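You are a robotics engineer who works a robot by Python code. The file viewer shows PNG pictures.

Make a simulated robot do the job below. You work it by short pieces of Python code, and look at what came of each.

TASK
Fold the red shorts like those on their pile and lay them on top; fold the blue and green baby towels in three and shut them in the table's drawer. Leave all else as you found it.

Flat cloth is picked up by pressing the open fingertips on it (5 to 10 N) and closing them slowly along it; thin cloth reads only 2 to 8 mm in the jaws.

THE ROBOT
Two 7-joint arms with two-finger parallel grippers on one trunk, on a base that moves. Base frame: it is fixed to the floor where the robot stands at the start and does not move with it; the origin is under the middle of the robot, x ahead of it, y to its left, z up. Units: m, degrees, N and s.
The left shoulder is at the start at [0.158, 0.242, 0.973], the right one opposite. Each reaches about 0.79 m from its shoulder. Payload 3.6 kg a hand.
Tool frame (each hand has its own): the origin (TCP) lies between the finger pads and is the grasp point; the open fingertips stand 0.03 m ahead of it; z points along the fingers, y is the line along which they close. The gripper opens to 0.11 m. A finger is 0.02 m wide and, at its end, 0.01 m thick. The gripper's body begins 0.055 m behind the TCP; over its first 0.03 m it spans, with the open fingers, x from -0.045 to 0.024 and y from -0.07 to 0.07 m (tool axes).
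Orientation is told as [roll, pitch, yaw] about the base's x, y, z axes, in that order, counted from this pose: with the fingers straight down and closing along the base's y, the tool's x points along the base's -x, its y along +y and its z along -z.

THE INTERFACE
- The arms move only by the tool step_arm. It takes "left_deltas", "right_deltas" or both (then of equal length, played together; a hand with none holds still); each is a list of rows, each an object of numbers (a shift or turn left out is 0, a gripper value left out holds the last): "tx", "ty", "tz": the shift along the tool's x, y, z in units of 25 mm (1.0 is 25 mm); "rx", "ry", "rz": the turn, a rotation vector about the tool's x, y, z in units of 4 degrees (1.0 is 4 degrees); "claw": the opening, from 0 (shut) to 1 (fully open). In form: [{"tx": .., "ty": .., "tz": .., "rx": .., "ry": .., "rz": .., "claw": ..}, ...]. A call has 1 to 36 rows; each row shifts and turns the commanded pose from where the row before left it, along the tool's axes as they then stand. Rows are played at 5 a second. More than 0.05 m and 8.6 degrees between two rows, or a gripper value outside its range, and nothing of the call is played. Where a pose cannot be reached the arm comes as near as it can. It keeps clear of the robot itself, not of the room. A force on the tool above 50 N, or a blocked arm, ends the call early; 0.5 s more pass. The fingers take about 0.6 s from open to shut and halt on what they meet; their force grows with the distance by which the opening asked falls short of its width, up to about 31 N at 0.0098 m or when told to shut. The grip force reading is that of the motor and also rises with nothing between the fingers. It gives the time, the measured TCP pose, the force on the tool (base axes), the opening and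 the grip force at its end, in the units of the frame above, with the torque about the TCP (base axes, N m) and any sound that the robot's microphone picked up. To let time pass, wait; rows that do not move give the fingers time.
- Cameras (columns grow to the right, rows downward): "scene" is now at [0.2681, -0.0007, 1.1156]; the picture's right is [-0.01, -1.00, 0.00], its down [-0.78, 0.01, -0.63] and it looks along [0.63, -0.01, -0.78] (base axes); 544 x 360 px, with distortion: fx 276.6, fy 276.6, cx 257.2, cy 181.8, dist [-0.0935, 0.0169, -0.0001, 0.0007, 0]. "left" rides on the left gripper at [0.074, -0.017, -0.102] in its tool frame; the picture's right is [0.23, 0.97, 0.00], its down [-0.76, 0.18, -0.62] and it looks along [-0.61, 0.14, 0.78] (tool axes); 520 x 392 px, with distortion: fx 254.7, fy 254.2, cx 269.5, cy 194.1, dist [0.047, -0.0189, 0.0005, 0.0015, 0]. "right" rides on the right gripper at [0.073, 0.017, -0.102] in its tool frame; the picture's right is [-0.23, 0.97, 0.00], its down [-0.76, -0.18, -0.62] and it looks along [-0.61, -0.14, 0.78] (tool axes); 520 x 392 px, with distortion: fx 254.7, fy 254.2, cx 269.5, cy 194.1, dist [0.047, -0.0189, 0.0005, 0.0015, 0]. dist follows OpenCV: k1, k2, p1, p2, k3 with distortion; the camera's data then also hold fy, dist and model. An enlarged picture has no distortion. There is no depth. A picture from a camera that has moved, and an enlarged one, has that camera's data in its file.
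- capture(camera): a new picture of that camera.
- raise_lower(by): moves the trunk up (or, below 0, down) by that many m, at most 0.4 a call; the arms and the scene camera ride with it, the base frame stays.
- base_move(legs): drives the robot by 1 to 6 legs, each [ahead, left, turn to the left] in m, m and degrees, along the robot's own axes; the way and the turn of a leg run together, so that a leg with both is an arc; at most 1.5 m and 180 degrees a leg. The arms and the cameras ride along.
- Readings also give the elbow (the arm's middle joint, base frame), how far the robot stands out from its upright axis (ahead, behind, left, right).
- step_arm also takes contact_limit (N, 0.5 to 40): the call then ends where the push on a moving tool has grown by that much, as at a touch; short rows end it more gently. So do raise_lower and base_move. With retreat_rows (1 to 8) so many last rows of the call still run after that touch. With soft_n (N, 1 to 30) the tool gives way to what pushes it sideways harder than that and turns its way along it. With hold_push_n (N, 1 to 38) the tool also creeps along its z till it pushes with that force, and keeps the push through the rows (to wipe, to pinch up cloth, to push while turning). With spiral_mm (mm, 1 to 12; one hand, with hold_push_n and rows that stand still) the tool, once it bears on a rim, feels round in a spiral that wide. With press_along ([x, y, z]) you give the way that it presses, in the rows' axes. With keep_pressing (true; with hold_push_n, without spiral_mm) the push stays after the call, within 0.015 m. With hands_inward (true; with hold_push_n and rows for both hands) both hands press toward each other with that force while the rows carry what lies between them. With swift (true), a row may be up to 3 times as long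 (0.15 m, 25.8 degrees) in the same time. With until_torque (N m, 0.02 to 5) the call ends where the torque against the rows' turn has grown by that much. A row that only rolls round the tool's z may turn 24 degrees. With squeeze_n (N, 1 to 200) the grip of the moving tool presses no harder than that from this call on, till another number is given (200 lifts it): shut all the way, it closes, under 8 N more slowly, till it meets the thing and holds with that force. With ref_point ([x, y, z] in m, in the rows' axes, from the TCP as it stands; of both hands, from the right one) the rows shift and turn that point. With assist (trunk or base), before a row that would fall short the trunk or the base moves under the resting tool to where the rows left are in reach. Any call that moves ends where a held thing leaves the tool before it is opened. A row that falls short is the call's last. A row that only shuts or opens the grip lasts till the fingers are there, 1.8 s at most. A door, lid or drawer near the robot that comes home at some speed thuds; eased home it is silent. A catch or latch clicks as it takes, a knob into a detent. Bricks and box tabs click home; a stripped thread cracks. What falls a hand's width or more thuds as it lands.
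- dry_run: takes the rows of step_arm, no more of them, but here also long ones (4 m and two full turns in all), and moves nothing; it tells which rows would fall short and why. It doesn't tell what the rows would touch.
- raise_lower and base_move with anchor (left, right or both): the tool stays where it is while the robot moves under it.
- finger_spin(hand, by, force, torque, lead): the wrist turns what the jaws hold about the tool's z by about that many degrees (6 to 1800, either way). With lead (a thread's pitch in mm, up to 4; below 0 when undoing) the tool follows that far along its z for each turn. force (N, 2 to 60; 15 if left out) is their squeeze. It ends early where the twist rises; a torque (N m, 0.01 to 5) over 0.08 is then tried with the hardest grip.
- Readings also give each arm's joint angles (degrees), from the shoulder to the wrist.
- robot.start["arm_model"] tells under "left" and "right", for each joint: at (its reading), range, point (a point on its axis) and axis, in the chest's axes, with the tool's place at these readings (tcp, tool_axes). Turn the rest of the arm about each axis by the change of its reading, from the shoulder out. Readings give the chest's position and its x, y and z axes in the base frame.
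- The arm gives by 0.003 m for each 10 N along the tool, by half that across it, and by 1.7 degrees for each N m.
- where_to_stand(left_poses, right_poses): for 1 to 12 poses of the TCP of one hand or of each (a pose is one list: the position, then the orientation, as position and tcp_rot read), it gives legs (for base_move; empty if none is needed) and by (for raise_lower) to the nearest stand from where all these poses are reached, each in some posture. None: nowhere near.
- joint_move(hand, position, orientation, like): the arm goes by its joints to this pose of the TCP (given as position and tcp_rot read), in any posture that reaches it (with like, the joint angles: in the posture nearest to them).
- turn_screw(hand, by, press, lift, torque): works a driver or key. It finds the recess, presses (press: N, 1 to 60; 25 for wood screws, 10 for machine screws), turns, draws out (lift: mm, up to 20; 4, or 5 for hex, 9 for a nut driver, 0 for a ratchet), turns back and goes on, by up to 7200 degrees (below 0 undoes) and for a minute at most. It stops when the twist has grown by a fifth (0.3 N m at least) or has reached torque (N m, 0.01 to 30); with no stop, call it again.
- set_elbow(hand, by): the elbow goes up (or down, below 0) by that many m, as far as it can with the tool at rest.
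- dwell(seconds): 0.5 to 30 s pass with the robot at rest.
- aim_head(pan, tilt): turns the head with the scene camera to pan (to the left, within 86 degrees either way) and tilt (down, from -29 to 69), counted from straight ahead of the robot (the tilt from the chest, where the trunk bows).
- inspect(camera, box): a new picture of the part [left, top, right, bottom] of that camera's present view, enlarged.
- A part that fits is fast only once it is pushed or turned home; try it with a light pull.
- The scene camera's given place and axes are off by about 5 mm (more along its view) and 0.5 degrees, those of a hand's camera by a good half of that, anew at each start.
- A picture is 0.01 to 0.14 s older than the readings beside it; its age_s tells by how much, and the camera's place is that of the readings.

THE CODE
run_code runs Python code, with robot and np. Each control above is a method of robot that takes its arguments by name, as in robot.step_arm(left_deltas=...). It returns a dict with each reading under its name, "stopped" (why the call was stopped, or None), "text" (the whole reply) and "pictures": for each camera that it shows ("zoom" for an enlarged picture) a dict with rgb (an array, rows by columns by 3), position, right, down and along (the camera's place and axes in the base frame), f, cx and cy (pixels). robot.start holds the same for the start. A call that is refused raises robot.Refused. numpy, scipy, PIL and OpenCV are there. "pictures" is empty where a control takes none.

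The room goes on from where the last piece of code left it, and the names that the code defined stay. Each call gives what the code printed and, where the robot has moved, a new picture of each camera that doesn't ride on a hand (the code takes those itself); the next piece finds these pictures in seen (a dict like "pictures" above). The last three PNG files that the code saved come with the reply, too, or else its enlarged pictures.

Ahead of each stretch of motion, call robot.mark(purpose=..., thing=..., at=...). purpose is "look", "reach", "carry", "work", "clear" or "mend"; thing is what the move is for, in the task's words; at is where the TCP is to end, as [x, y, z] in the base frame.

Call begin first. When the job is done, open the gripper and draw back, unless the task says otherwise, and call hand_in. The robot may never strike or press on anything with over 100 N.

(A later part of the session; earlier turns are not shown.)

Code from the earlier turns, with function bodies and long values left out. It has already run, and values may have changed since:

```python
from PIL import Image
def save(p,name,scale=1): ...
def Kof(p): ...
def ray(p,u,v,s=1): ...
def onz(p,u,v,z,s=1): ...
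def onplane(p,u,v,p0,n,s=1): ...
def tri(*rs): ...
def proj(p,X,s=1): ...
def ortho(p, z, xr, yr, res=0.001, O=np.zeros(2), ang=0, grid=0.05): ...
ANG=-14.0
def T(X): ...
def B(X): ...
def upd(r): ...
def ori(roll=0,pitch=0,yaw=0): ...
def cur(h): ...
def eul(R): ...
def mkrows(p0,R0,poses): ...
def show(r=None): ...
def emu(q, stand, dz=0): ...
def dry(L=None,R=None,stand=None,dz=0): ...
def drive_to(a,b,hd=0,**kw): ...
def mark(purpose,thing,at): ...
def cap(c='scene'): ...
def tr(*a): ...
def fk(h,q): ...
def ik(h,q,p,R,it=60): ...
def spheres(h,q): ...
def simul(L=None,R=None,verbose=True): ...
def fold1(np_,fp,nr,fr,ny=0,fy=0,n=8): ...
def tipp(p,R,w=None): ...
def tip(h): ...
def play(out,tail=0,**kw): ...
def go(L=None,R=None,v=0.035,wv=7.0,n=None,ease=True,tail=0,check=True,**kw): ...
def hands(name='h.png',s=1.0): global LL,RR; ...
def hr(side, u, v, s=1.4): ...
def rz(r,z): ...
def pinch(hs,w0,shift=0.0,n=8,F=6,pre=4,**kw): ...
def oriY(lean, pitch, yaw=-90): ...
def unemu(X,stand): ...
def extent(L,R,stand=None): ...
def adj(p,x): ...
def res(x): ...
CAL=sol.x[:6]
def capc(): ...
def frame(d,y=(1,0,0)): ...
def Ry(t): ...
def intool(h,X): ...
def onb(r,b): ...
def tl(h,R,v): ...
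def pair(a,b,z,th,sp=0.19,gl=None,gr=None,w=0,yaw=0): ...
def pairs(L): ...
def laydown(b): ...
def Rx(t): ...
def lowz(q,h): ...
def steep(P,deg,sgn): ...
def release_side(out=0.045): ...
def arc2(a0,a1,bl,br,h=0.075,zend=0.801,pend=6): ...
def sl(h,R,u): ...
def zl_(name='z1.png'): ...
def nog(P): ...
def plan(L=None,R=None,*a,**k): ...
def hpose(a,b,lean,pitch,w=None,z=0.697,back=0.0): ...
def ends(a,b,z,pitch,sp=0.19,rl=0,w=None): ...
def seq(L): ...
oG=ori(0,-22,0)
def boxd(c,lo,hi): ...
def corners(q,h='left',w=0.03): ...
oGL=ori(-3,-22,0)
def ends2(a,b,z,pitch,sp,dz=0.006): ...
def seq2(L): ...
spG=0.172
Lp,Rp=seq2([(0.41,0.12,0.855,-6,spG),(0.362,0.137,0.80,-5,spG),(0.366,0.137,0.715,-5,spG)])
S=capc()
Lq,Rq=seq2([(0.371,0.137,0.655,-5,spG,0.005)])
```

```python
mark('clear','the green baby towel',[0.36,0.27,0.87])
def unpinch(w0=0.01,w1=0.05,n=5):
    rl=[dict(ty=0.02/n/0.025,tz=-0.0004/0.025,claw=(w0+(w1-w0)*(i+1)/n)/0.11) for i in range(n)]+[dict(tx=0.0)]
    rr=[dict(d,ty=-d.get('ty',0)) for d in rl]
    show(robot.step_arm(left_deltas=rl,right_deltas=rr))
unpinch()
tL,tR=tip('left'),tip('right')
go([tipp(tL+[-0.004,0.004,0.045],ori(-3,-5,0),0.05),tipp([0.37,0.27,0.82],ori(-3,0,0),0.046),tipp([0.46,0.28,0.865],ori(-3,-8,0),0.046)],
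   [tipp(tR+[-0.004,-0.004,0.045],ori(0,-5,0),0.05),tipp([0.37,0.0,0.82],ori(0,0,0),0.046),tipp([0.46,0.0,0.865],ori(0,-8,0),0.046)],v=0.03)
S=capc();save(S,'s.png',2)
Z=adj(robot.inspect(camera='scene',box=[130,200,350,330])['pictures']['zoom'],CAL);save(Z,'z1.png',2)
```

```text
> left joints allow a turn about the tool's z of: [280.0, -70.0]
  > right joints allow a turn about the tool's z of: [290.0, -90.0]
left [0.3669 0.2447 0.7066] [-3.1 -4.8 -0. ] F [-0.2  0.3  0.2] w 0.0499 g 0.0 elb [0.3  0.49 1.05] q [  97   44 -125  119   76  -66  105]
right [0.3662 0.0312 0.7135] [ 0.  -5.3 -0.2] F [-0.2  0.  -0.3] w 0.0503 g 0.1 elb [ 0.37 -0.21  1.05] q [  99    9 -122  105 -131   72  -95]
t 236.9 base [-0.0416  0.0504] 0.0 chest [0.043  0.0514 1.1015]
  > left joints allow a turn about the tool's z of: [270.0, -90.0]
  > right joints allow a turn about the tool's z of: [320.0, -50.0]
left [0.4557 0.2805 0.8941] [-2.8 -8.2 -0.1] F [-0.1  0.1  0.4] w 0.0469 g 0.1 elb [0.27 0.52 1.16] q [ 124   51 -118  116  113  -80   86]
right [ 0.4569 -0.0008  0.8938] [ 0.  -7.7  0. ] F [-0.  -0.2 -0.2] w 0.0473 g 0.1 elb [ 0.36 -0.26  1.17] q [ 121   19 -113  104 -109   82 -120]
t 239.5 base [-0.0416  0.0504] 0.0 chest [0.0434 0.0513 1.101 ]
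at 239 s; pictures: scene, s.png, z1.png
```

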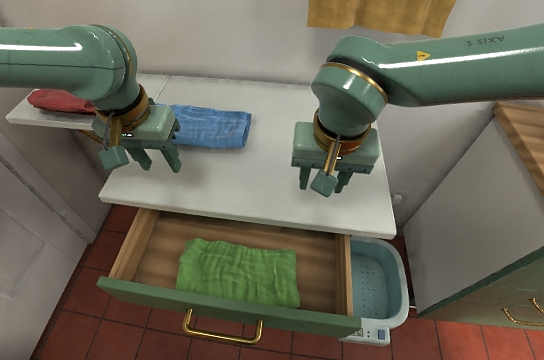

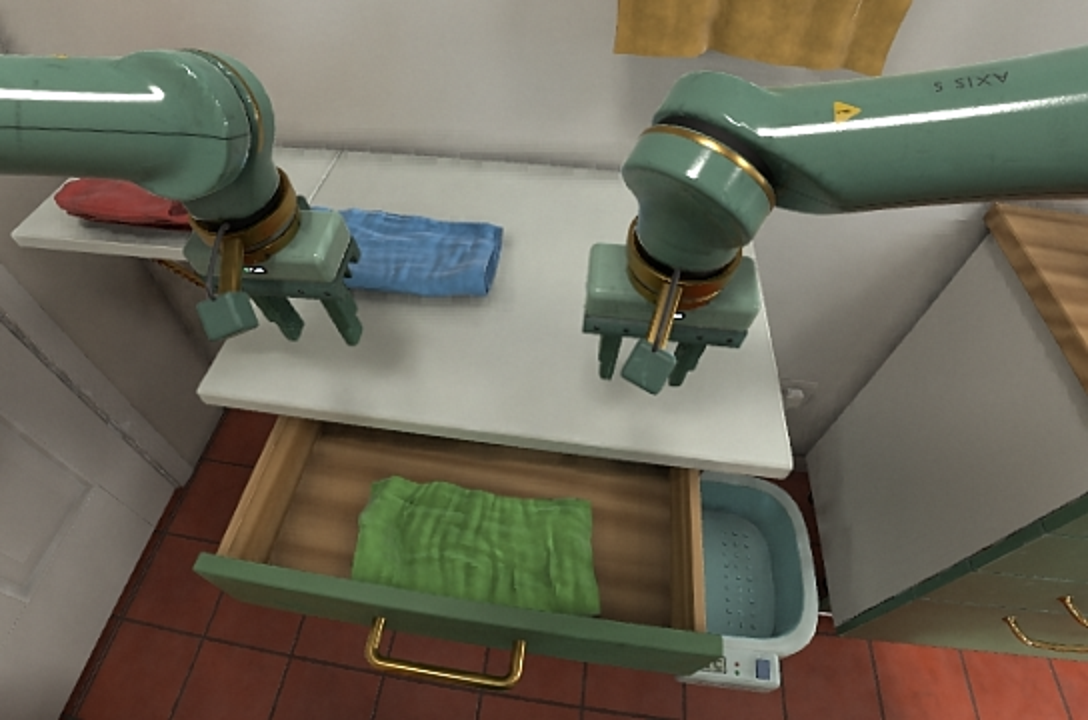

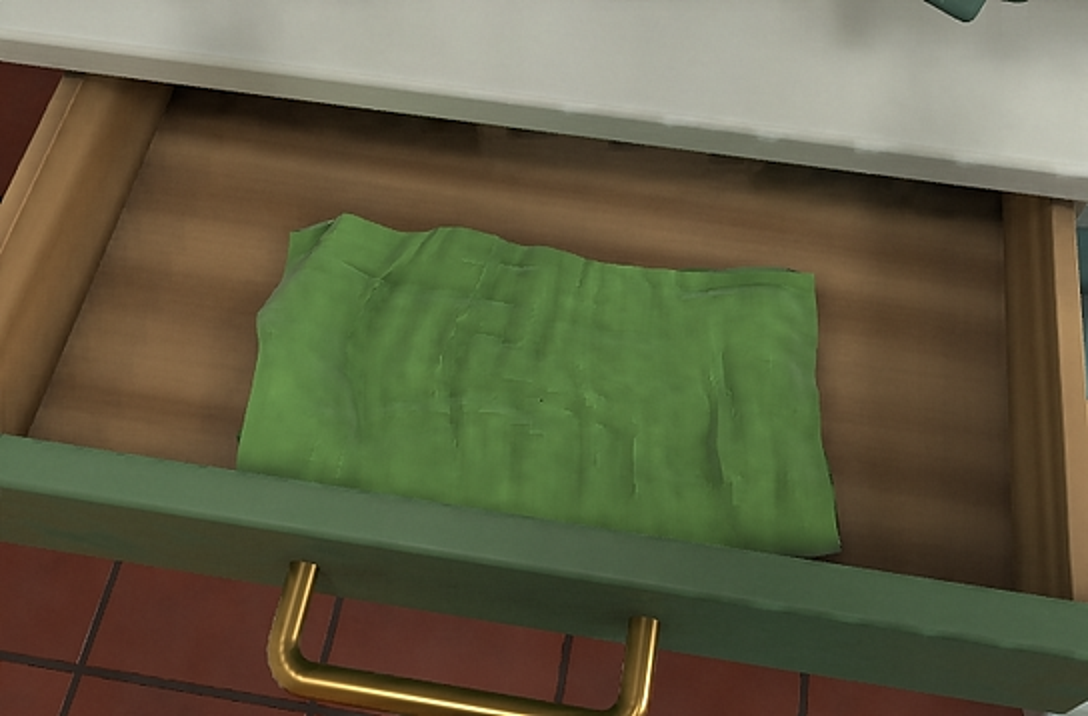

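```python
for b0 in(0.13,0.17,0.22):
    st=(-0.042,b0,0)
    Lp,Rp=seq([(0.6,0.285,0.85,-20,0.215),(0.658,0.285,0.79,-22,0.215),(0.658,0.285,0.79,-22,0.175),(0.54,0.22,0.865,-14,0.175),(0.362,0.137,0.80,-5,0.175),(0.37,0.137,0.69,-5,0.175),(0.37,0.137,0.82,-3,0.25)])
    print(st,'blue',dry(Lp,Rp,st)[:160])
    hold=lambda P,n:[P[-1]]*n
    for nm,h,P in[('R push b0.03','r',[tipp([0.30,0.03,0.79],oriY(25,0,-45)),tipp([0.243,0.03,0.77],oriY(35,0)),tipp([0.243,0.03,0.725],oriY(35,-10)),tipp([0.34,0.03,0.72],oriY(35,-25)),tipp([0.432,0.03,0.71],oriY(35,-40))]),
                  ('L push b0.26','l',[tipp([0.30,0.26,0.79],oriY(-25,0,-45)),tipp([0.243,0.26,0.77],oriY(-35,0)),tipp([0.243,0.26,0.725],oriY(-35,-10)),tipp([0.34,0.26,0.72],oriY(-30,-25)),tipp([0.432,0.26,0.71],oriY(-25,-45))])]:
        print('   ',nm,(dry(Lp+hold(Lp,5),Rp+P,st) if h=='r' else dry(Lp+P,Rp+hold(Rp,5),st))[:160])
```

```text
(-0.042, 0.13, 0) blue right hand would fall short: row 3 (row 3: joint 2 at its end (1 is at the shoulder); short by 0.007 m and 0.0 degrees; another posture of the arm reaches the l
    R push b0.03 right hand would fall short: row 3, 9, 10 (row 3: joint 2 at its end (1 is at the shoulder); short by 0.007 m and 0.0 degrees; another posture of the arm reache
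    L push b0.26 left hand would fall short: row 9, 10 (row 9: joint 4 at its end (1 is at the shoulder); short by 0.032 m and 23.0 degrees; another posture of the arm reaches t
(-0.042, 0.17, 0) blue every row is in reach
    R push b0.03 right hand would fall short: row 9, 10 (row 9: joint 4 at its end (1 is at the shoulder); short by 0.017 m and 12.0 degrees; another posture of the arm reaches 
    L push b0.26 left hand would fall short: row 9, 10 (row 9: joint 4 at its end (1 is at the shoulder); short by 0.022 m and 16.0 degrees; another posture of the arm reaches t
(-0.042, 0.22, 0) blue every row is in reach
    R push b0.03 every row is in reach
    L push b0.26 every row is in reach
at 239 s; pictures: scene
```

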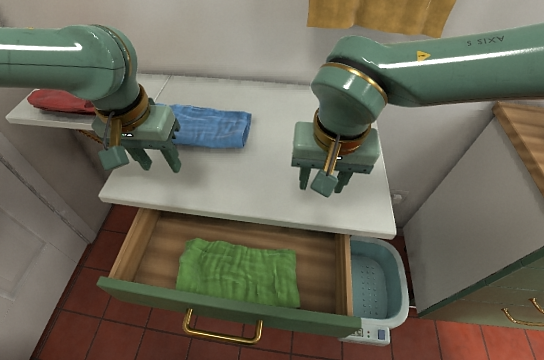

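```python
mark('reach','the blue baby towel',[0.63,0.393,0.86])
drive_to(-0.043,0.228,0)
go([tipp([0.635,0.393,0.832],oGL,0.046)],[tipp([0.635,0.177,0.837],ori(3,-22,0),0.046)],v=0.028)
hands(s=1.4)
o1=ortho(LL,0.795,(0.56,0.76),(0.32,0.48),res=0.0003,ang=ANG,grid=0.01);o2=ortho(RR,0.795,(0.56,0.76),(0.09,0.25),res=0.0003,ang=ANG,grid=0.01)
Image.fromarray(np.hstack([np.array(o1),np.array(o2)])).save('o1.png')
```

```text
left [0.453  0.4605 0.8943] [-2.9 -8.3  0.2] F [-0.3  0.2  0.4] w 0.0469 g 0.1 elb [0.27 0.7  1.16] q [ 124   51 -118  116  113  -80   86]
right [0.4551 0.1788 0.8946] [-0.  -7.8  0.2] F [-0.4  0.  -0.1] w 0.0473 g 0.0 elb [ 0.36 -0.09  1.18] q [ 121   19 -113  104 -109   82 -120]
t 241.4 base [-0.0447  0.2266] 0.2 chest [0.0414 0.2293 1.1009]
  > left joints allow a turn about the tool's z of: [240.0, -100.0]
  > right joints allow a turn about the tool's z of: [330.0, -40.0]
left [0.6242 0.3938 0.8595] [ -2.7 -21.7  -0.3] F [0.1 0.2 0.2] w 0.0469 g 0.0 elb [0.35 0.59 1.12] q [ 110   27 -111   78  101  -67   73]
right [0.6242 0.1755 0.8641] [  3.2 -21.9  -0.3] F [-0.3 -0.3 -0.1] w 0.0473 g 0.0 elb [ 0.37 -0.05  1.12] q [ 111   11 -114   70 -113   68 -136]
t 243.6 base [-0.0447  0.2266] 0.2 chest [0.0417 0.229  1.1009]
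at 244 s; pictures: scene, h.png, o1.png
```

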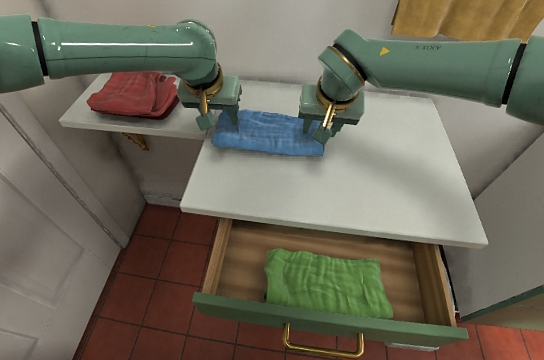

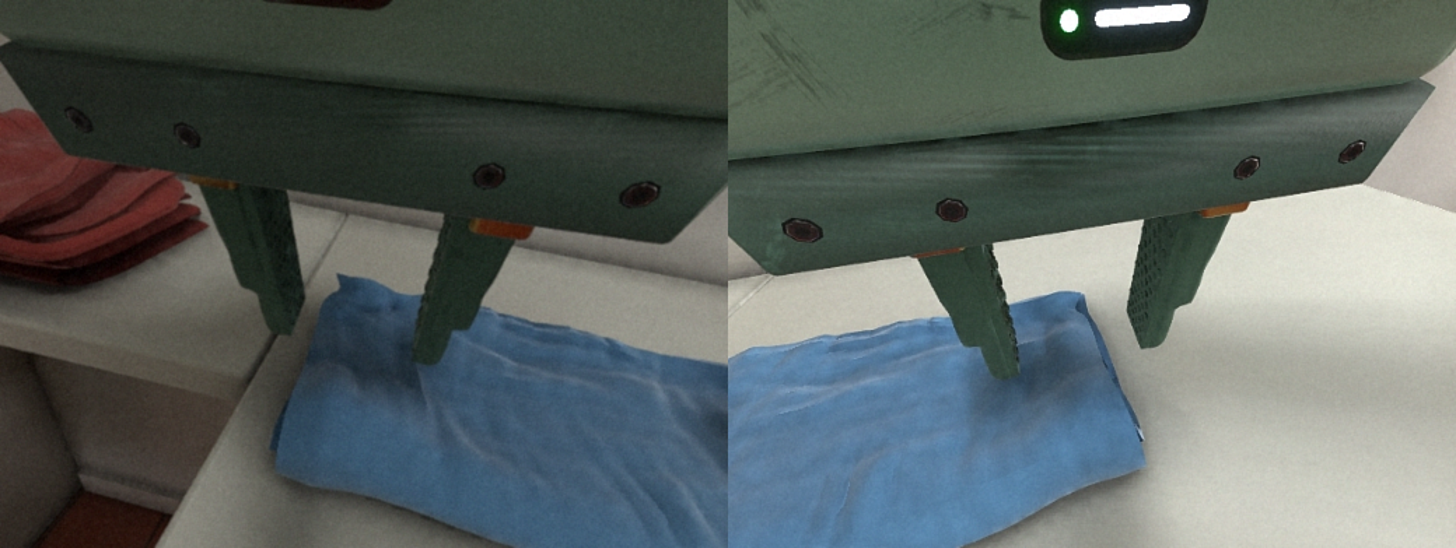

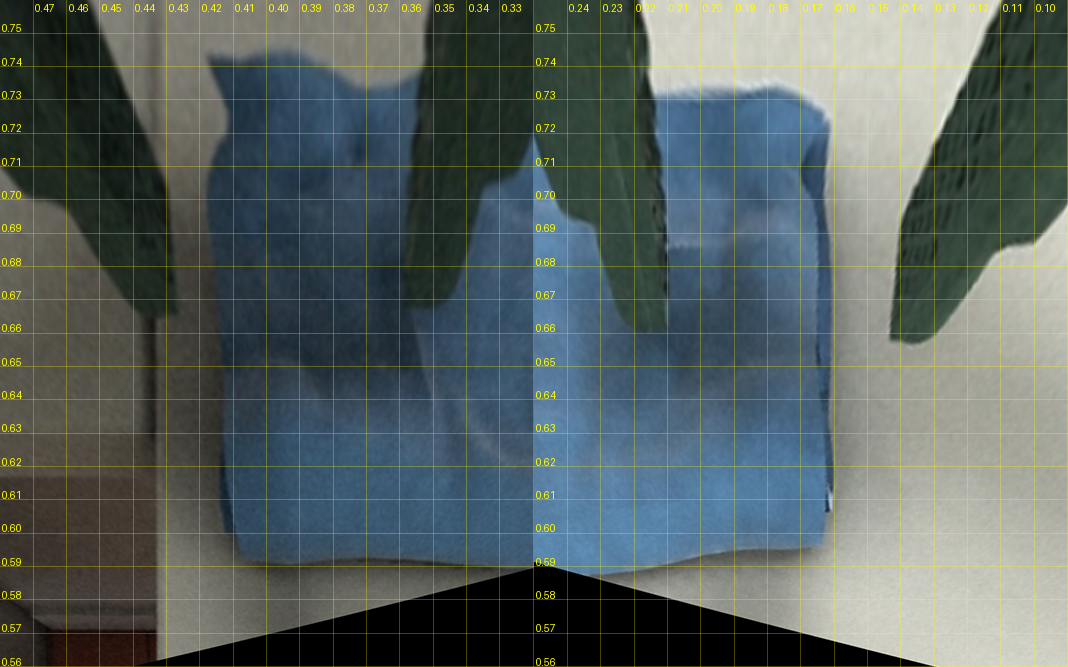

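```python
mark('reach','the blue baby towel',[0.654,0.387,0.825])
go([tipp([0.658,0.387,0.818],oG,0.046),tipp([0.665,0.387,0.799],oG,0.046)],[tipp([0.657,0.188,0.823],oG,0.046),tipp([0.664,0.189,0.804],oG,0.046)],v=0.014)
mark('work','the blue baby towel',[0.654,0.37,0.82])
pinch(['left','right'],0.046,dict(left=-0.016,right=0.016),n=10,F=8,pre=5)
print(tip('left'),tip('right'))
hands(s=1.4)
```

```text
> left joints allow a turn about the tool's z of: [240.0, -100.0]
  > right joints allow a turn about the tool's z of: [330.0, -30.0]
left [0.6531 0.3873 0.8271] [ -0.4 -22.5   0.1] F [0.1 0.8 0.9] w 0.0439 g 0.1 elb [0.36 0.56 1.09] q [ 104   21 -111   66   99  -66   70]
right [0.6521 0.189  0.8326] [ -0.1 -22.    0.2] F [ 0.1 -0.2  0.8] w 0.0445 g 0.2 elb [0.37 0.   1.09] q [ 105    2 -115   53 -111   68 -143]
t 245.1 base [-0.0447  0.2266] 0.2 chest [0.0415 0.229  1.1009]
  > left joints allow a turn about the tool's z of: [240.0, -100.0]
  > right joints allow a turn about the tool's z of: [330.0, -30.0]
left [0.6579 0.3715 0.8192] [ -0.5 -22.7   0.7] F [0.9 2.7 8.1] w 0.0111 g 28.3 elb [0.36 0.54 1.08] q [ 103   17 -110   62   99  -65   70]
right [0.6557 0.2039 0.8279] [  0.1 -22.5  -0. ] F [-0.6 -2.8  8.9] w 0.0097 g 31.0 elb [0.37 0.02 1.08] q [ 103   -1 -115   47 -110   68 -144]
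t 248.7 base [-0.0447  0.2266] 0.1 chest [0.0398 0.2287 1.1011]
[0.6694 0.3714 0.7915] [0.6671 0.2039 0.8002]
at 249 s; pictures: scene, h.png
```

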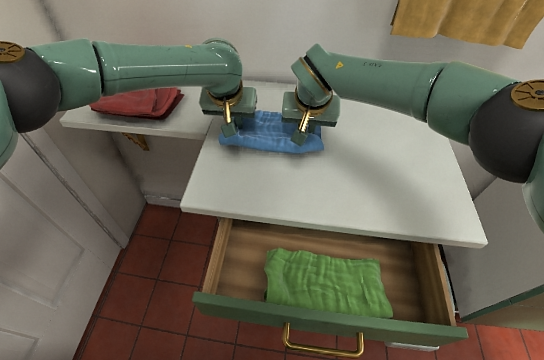

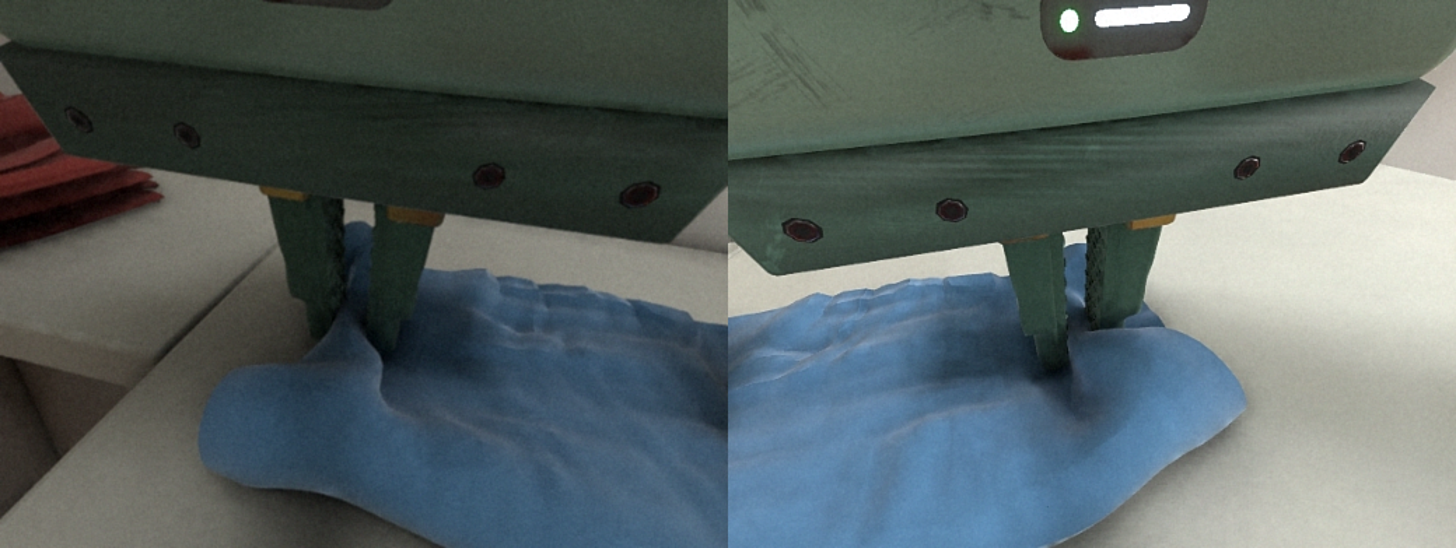

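```python
S=capc();print([T(onz(S,u,v,0.675,2))[:2] for u,v in[(532,503),(758,522),(786,632),(532,604)]])
def ends2(a,b,z,pitch,sp,dz=0.007): return tipp([a,b+sp/2,z],ori(0,pitch,0),0),tipp([a,b-sp/2,z+dz],ori(0,pitch,0),0)
spB=0.169
Lp,Rp=seq2([(0.66,0.285,0.835,-20,0.168),(0.54,0.215,0.865,-13,spB),(0.41,0.15,0.855,-6,spB),(0.363,0.135,0.80,-5,spB),(0.366,0.135,0.735,-5,spB)])
mark('carry','the blue baby towel',Lp[-1][0])
go(Lp,Rp,v=0.022)
hands(s=1.4);S=capc();save(S,'s.png',2)
```

```text
[array([0.4064, 0.2575]), array([0.4176, 0.0139]), array([ 0.3063, -0.0025]), array([0.3013, 0.2438])]
  > left joints allow a turn about the tool's z of: [300.0, -50.0]
  > right joints allow a turn about the tool's z of: [310.0, -80.0]
left [0.3631 0.2206 0.7622] [ 0.1 -4.5 -0.1] F [ 0.  -2.2  0.4] w 0.0109 g 28.7 elb [0.37 0.47 1.1 ] q [ 108    4 -121  106   99  -71  125]
right [0.3638 0.0501 0.7698] [-0.1 -4.7  0.2] F [-0.2  2.2 -0.4] w 0.009 g 28.4 elb [ 0.32 -0.2   1.11] q [ 110   40 -127  126 -132   72 -109]
t 254.4 base [-0.0447  0.2266] 0.2 chest [0.0418 0.2287 1.1   ]
at 254 s; pictures: scene, h.png, s.png
```

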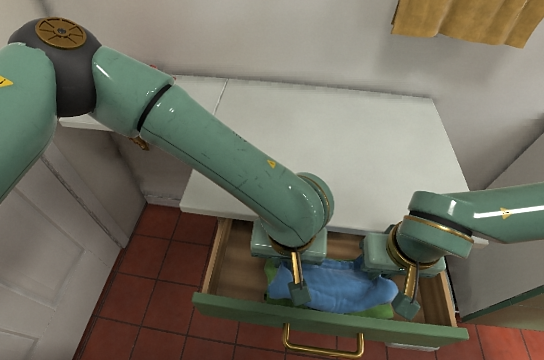

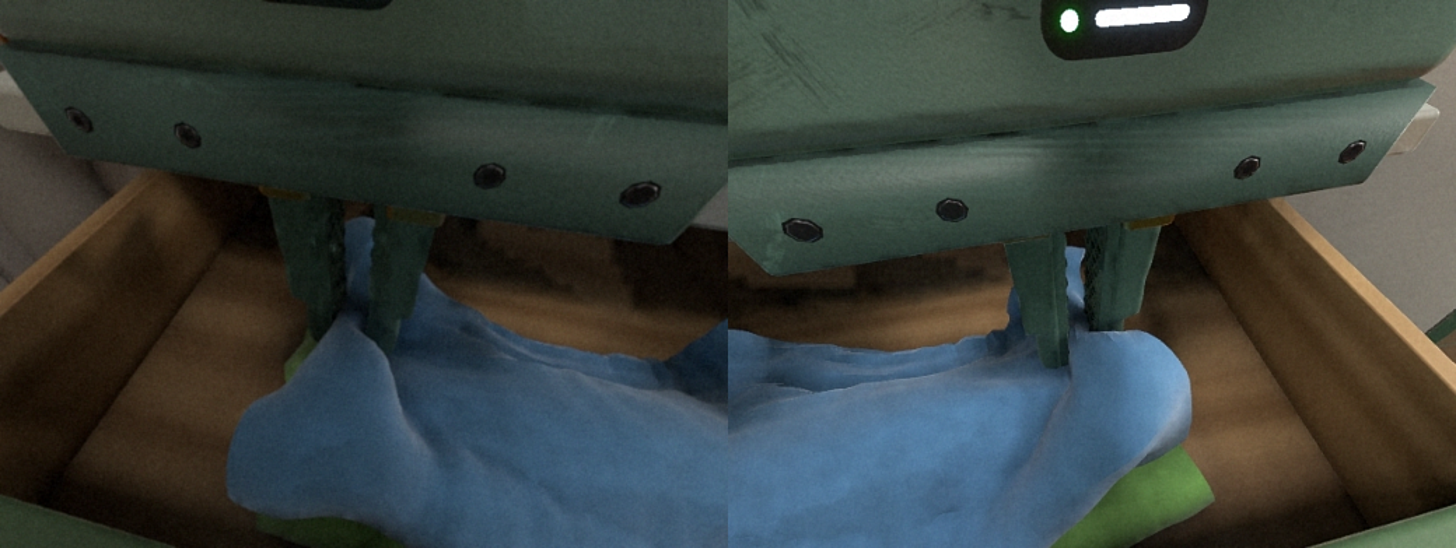

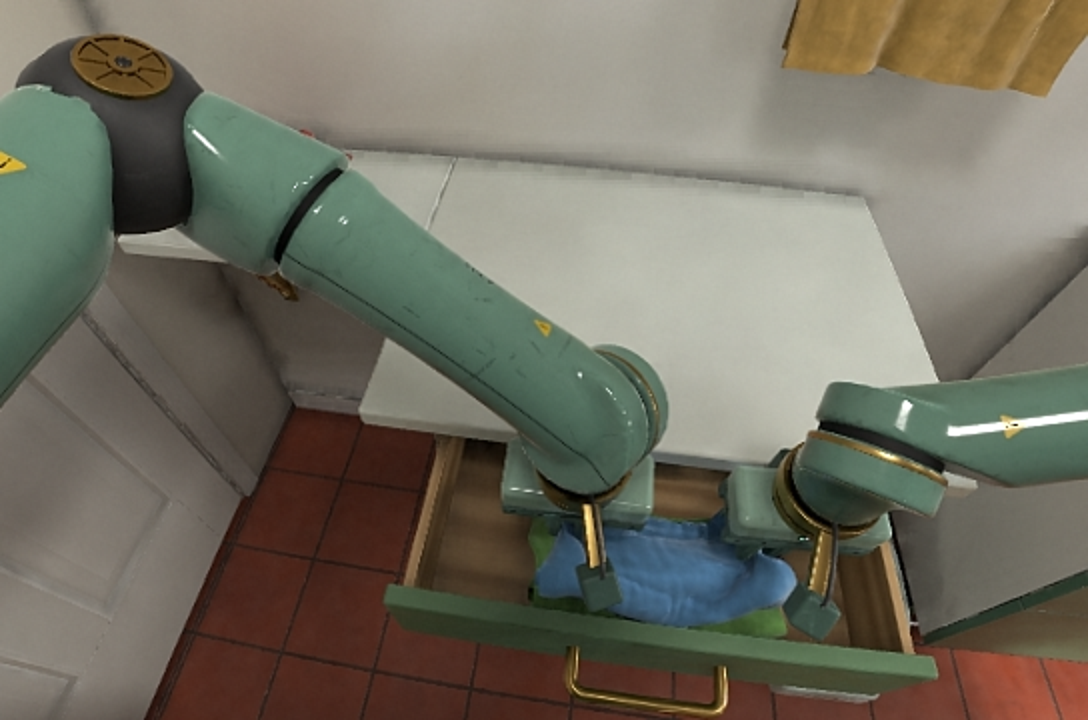

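```python
Lq,Rq=seq2([(0.373,0.133,0.718,-5,0.167),(0.366,0.132,0.695,-5,0.167),(0.365,0.132,0.68,-5,0.167)])
mark('carry','the blue baby towel',[0.363,0.216,0.715])
r=go(Lq,Rq,v=0.005,ease=False,contact_limit=3)
print(tip('left'),tip('right'))
hands(s=1.4)
```

```text
STOPPED: stopped in row 12 (left hand): the force on the tool changed by as much as was asked; the commanded pose now lies on the row's line, as far along as the tool got
  > left joints allow a turn about the tool's z of: [290.0, -40.0]
  > right joints allow a turn about the tool's z of: [310.0, -80.0]
  > stopped in row 12 (left hand): the force on the tool changed by as much as was asked; the commanded pose now lies on the row's line, as far along as the tool got
left [0.3625 0.2158 0.7123] [ 0.2 -5.1 -0.1] F [-0.1  0.3  3.6] w 0.0108 g 27.6 elb [0.37 0.45 1.06] q [ 101    1 -124  100   93  -69  125]
right [0.362  0.0484 0.7192] [-0.2 -4.7  0.2] F [0.4 0.5 1. ] w 0.0088 g 28.5 elb [ 0.32 -0.19  1.07] q [ 103   38 -129  121 -138   68 -106]
t 257.6 base [-0.0447  0.2266] 0.2 chest [0.0418 0.2289 1.0999]
[0.3651 0.2159 0.6824] [0.3645 0.0483 0.6893]
at 258 s; pictures: scene, h.png
```

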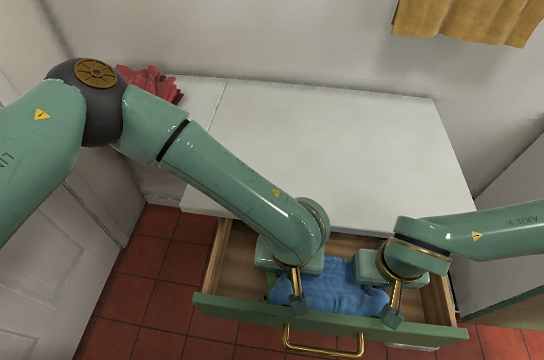

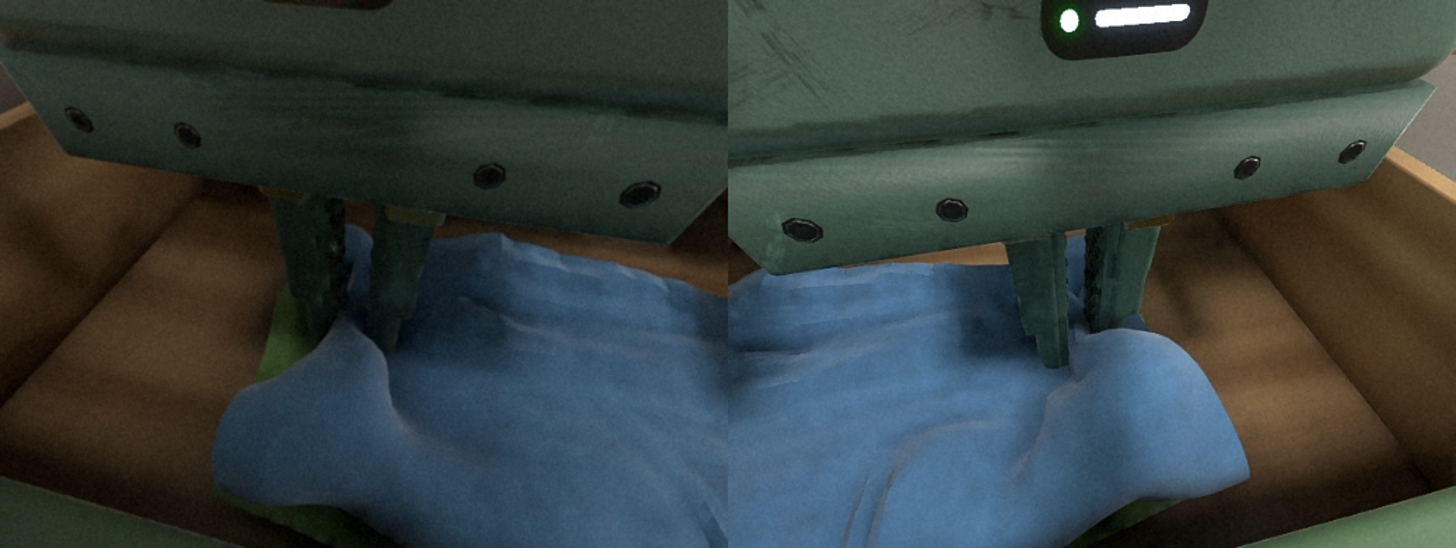

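```python
mark('clear','the blue baby towel',[0.38,0.33,0.86])
n=5
rl=[dict(tz=-0.005/0.025)]+[dict(ty=0.02/n/0.025,tz=-0.0006/0.025,claw=(0.01+0.04*(i+1)/n)/0.11) for i in range(n)]+[dict(tx=0.0)]
rr=[dict(d,ty=-d.get('ty',0)) for d in rl];rr[0]=dict(tz=-0.003/0.025)
show(robot.step_arm(left_deltas=rl,right_deltas=rr))
tL,tR=tip('left'),tip('right')
go([tipp(tL+[-0.002,0.004,0.045],ori(0,-5,0),0.05),tipp([0.365,0.27,0.80],ori(0,0,0),0.04),tipp([0.37,0.33,0.82],oriY(-12,0,-30),0.02)],
   [tipp(tR+[-0.002,-0.004,0.045],ori(0,-5,0),0.05),tipp([0.37,0.0,0.81],ori(0,0,0),0.05),tipp([0.42,-0.10,0.90],ori(0,0,-15),0.05)],v=0.03)
S=capc();save(S,'s.png',2)
Z=adj(robot.inspect(camera='scene',box=[225,220,425,340])['pictures']['zoom'],CAL);save(Z,'z1.png',2)
hands(s=1.4)
```

```text
> left joints allow a turn about the tool's z of: [290.0, -40.0]
  > right joints allow a turn about the tool's z of: [310.0, -80.0]
left [0.3615 0.2364 0.7196] [ 0.1 -5.1 -0. ] F [ 0.2 -0.5  0.3] w 0.0499 g 0.2 elb [0.37 0.47 1.07] q [ 102    5 -125  105   91  -68  125]
right [0.3615 0.0283 0.7248] [-0.1 -5.   0.2] F [-0.1  0.1 -0.1] w 0.0504 g 0.1 elb [ 0.31 -0.21  1.08] q [ 104   42 -130  123 -138   67 -108]
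t 259.4 base [-0.0447  0.2266] 0.1 chest [0.0419 0.2287 1.0999]
  > left joints allow a turn about the tool's z of: [250.0, -110.0]
  > right joints allow a turn about the tool's z of: [330.0, -20.0]
left [0.3707 0.3364 0.8498] [-10.7  -6.  -29.8] F [ 0.5 -0.3  0.8] w 0.0218 g 0.0 elb [0.32 0.65 1.12] q [ 112   39 -112  125  107  -71   74]
right [ 0.42   -0.1001  0.9308] [ -0.1   0.2 -15.3] F [-0.3  0.1 -0.3] w 0.0504 g 0.1 elb [ 0.2  -0.28  1.16] q [ 136   65 -124  116 -109   96 -148]
t 262.9 base [-0.0447  0.2266] 0.1 chest [0.0419 0.2288 1.0999]
at 263 s; pictures: scene, s.png, z1.png, h.png
```

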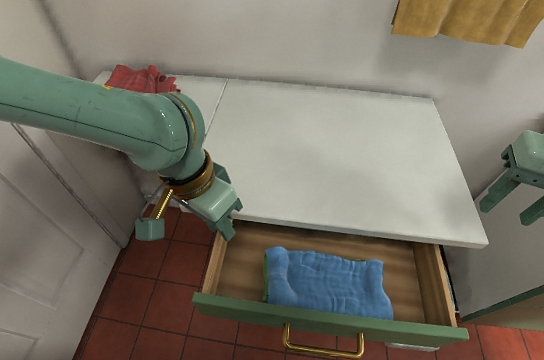

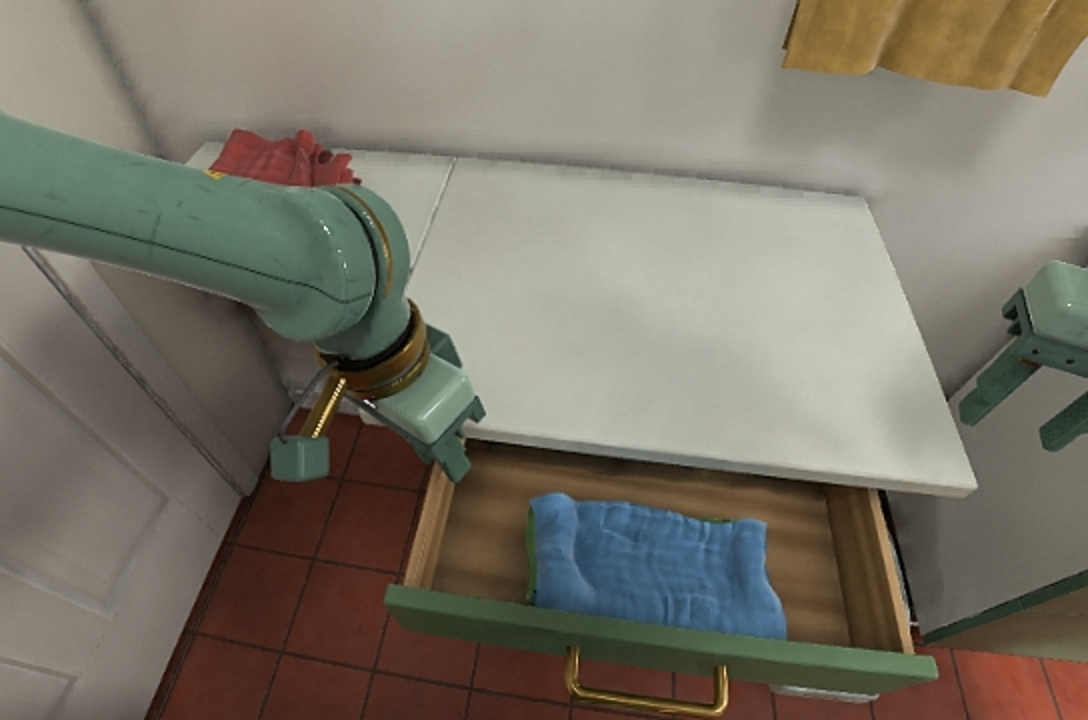

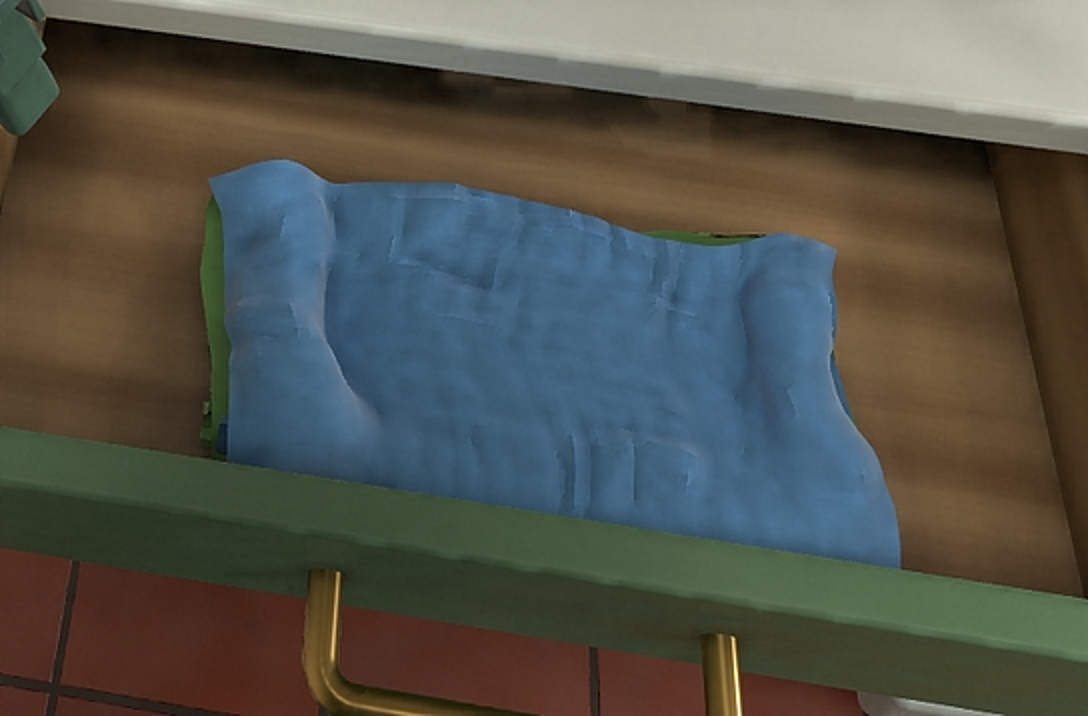

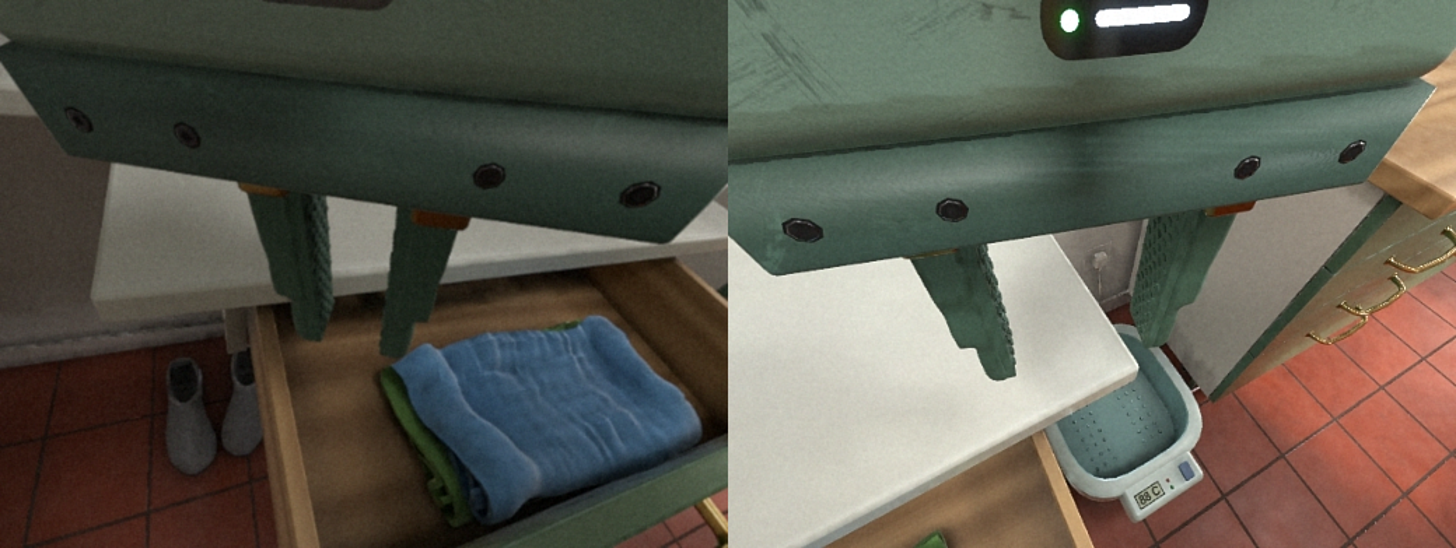

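```python
print('far-left corner',tr(hr('l',390,362),ray(Z,210,178,2)),'ridge',tr(hr('l',425,346),ray(Z,282,160,2)))
print('far-right corner',tr(hr('l',606,318),ray(Z,836,250,2)),'ridge bend',tr(hr('l',520,452),ray(Z,352,392,2)))
zl=robot.inspect(camera='left',box=[5,5,265,185])['pictures']['zoom']
im=np.clip(zl['rgb'][::-1,::-1].astype(float)*1.7,0,255).astype(np.uint8);Image.fromarray(im).resize((im.shape[1]*2,im.shape[0]*2),Image.BICUBIC).save('z1.png')
ortho(LL,0.695,(0.25,0.47),(-0.05,0.32),res=0.0004,ang=ANG,grid=0.02).save('o1.png')
```

```text
far-left corner (array([0.4023, 0.2592, 0.7019]), [0.0039, 0.0039]) ridge (array([0.4057, 0.2317, 0.7156]), [0.002, 0.002])
far-right corner (array([0.4053, 0.0167, 0.7045]), [0.0021, 0.0021]) ridge bend (array([0.3208, 0.1981, 0.7121]), [0.0004, 0.0004])
at 263 s; pictures: z1.png, o1.png
```

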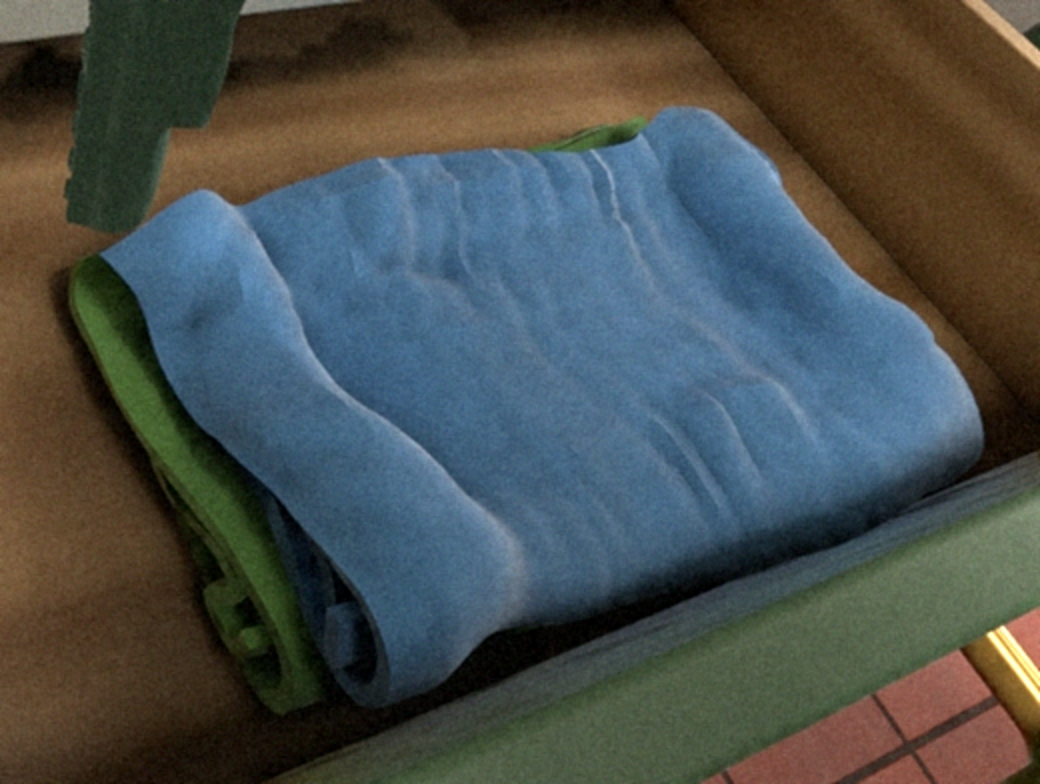

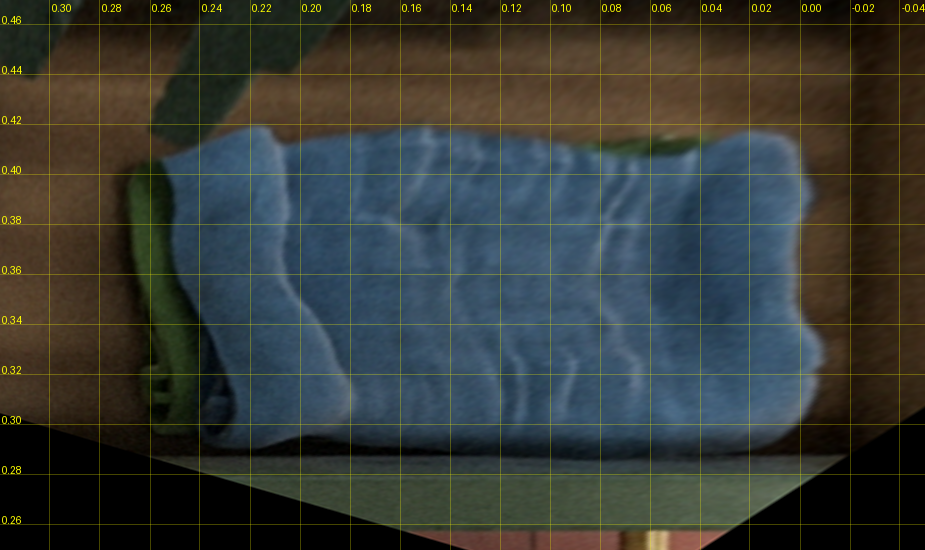

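```python
A=[tipp([0.30,0.285,0.80],oriY(-28,0,-65),0.0),tipp([0.243,0.262,0.778],oriY(-36,-2),0.0),tipp([0.24,0.258,0.725],oriY(-36,-12),0.0)]
Bp=[tipp([0.30,0.258,0.72],oriY(-33,-24),0.0),tipp([0.36,0.258,0.715],oriY(-29,-40),0.0),tipp([0.412,0.258,0.712],oriY(-25,-52),0.0)]
C=[tipp([0.445,0.258,0.712],oriY(-25,-52),0.0)]
def dense(q):
    p,R=q[0],q[1];return np.vstack([corners(q,w=0.002)]+[[p+R@[x,y,-0.055] for x in(-0.045,-0.01,0.024) for y in np.linspace(-0.07,0.07,15)]]+[[p+R@[x,0.02,z] for x in(-.01,.01) for z in np.linspace(-0.055,0.0,8)]])
o=plan(A+Bp+C,None,v=0.025)
print('table',round(min(boxd(c,[0.428,-0.16,0.755],[0.88,0.44,0.785]) for q in o['left'] for c in dense(q)),3))
oa=plan(A,None,v=0.025);print('front',round(min(boxd(c,[0.262,-0.1,0.64],[0.283,0.37,0.753]) for q in oa['left'] for c in dense(q)),3))
t=dry(o['left']);print(len(o['left']),t)
if 'every row' in t:
    mark('reach',"the table's drawer",A[-1][0]);go(A,None,v=0.025)
    mark('work',"the table's drawer",Bp[-1][0]);go(Bp,None,v=0.012)
    hands(s=1.4);S=capc();save(S,'s.png',2)
```

```text
table 0.004
front 0.006
24 left hand would fall short: row 11 (row 11: joint 4 at its end (1 is at the shoulder); short by 0.006 m and 2.0 degrees; another posture of the arm reaches the last pose; with assist the robot looks for a place from which the rows are in reach)
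at 263 s; pictures: scene
```

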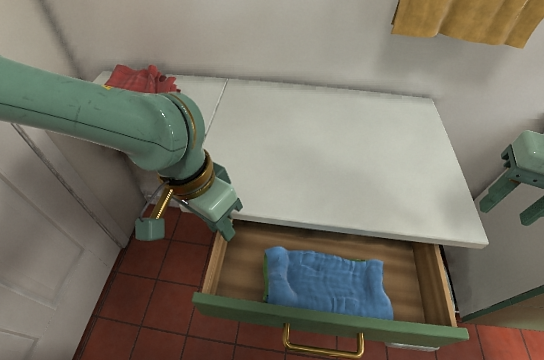

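```python
A=[tipp([0.30,0.275,0.795],oriY(-32,2,-65),0.0),tipp([0.241,0.243,0.775],oriY(-40,2),0.0),tipp([0.238,0.238,0.724],oriY(-38,-10),0.0)]
Bp=[tipp([0.30,0.238,0.718],oriY(-34,-24),0.0),tipp([0.36,0.238,0.712],oriY(-29,-42),0.0),tipp([0.412,0.238,0.707],oriY(-25,-57),0.0)]
C=[tipp([0.435,0.238,0.707],oriY(-25,-57),0.0)]
o=plan(A+Bp+C,None,v=0.025)
print('table',round(min(boxd(c,[0.428,-0.16,0.755],[0.88,0.44,0.785]) for q in o['left'] for c in dense(q)),3))
oa=plan(A,None,v=0.025);print('front',round(min(boxd(c,[0.262,-0.1,0.64],[0.283,0.37,0.753]) for q in oa['left'] for c in dense(q)),3))
t=dry(o['left']);print(len(o['left']),t)
if 'every row' in t:
    mark('reach',"the table's drawer",A[-1][0]);go(A,None,v=0.025)
    mark('work',"the table's drawer",Bp[-1][0]);go(Bp,None,v=0.012)
    hands(s=1.4);S=capc();save(S,'s.png',2)
```

```text
table 0.016
front 0.007
24 every row is in reach
  > left joints allow a turn about the tool's z of: [220.0, -90.0]
left [0.2344 0.256  0.7467] [ 12.7 -36.9 -97.8] F [ 0.5 -0.5  0.9] w 0.0 g 24.4 elb [0.27 0.65 0.95] q [  71   40 -112  138   34  -60   38]
right [ 0.4197 -0.0999  0.9305] [ -0.2   0.1 -15.2] F [-0.3 -0.2 -0.2] w 0.0504 g 0.1 elb [ 0.2  -0.28  1.16] q [ 136   65 -124  116 -109   96 -148]
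t 266.2 base [-0.0447  0.2266] 0.2 chest [0.0417 0.2287 1.1002]
  > left joints allow a turn about the tool's z of: [260.0, -240.0]
left [0.3841 0.2507 0.7256] [  60.   -13.5 -111.9] F [-10.4   1.1  10.2] w 0.0 g 24.0 elb [0.27 0.61 0.91] q [  64   31 -109  118   -2  -79   40]
right [ 0.4186 -0.0997  0.931 ] [ -0.1   0.  -15.2] F [-0.4 -0.1 -0.2] w 0.0504 g 0.1 elb [ 0.2  -0.28  1.16] q [ 136   65 -124  116 -109   97 -148]
t 270.0 base [-0.0447  0.2266] 0.2 chest [0.0403 0.2285 1.0997]
at 270 s; pictures: scene, h.png, s.png
```

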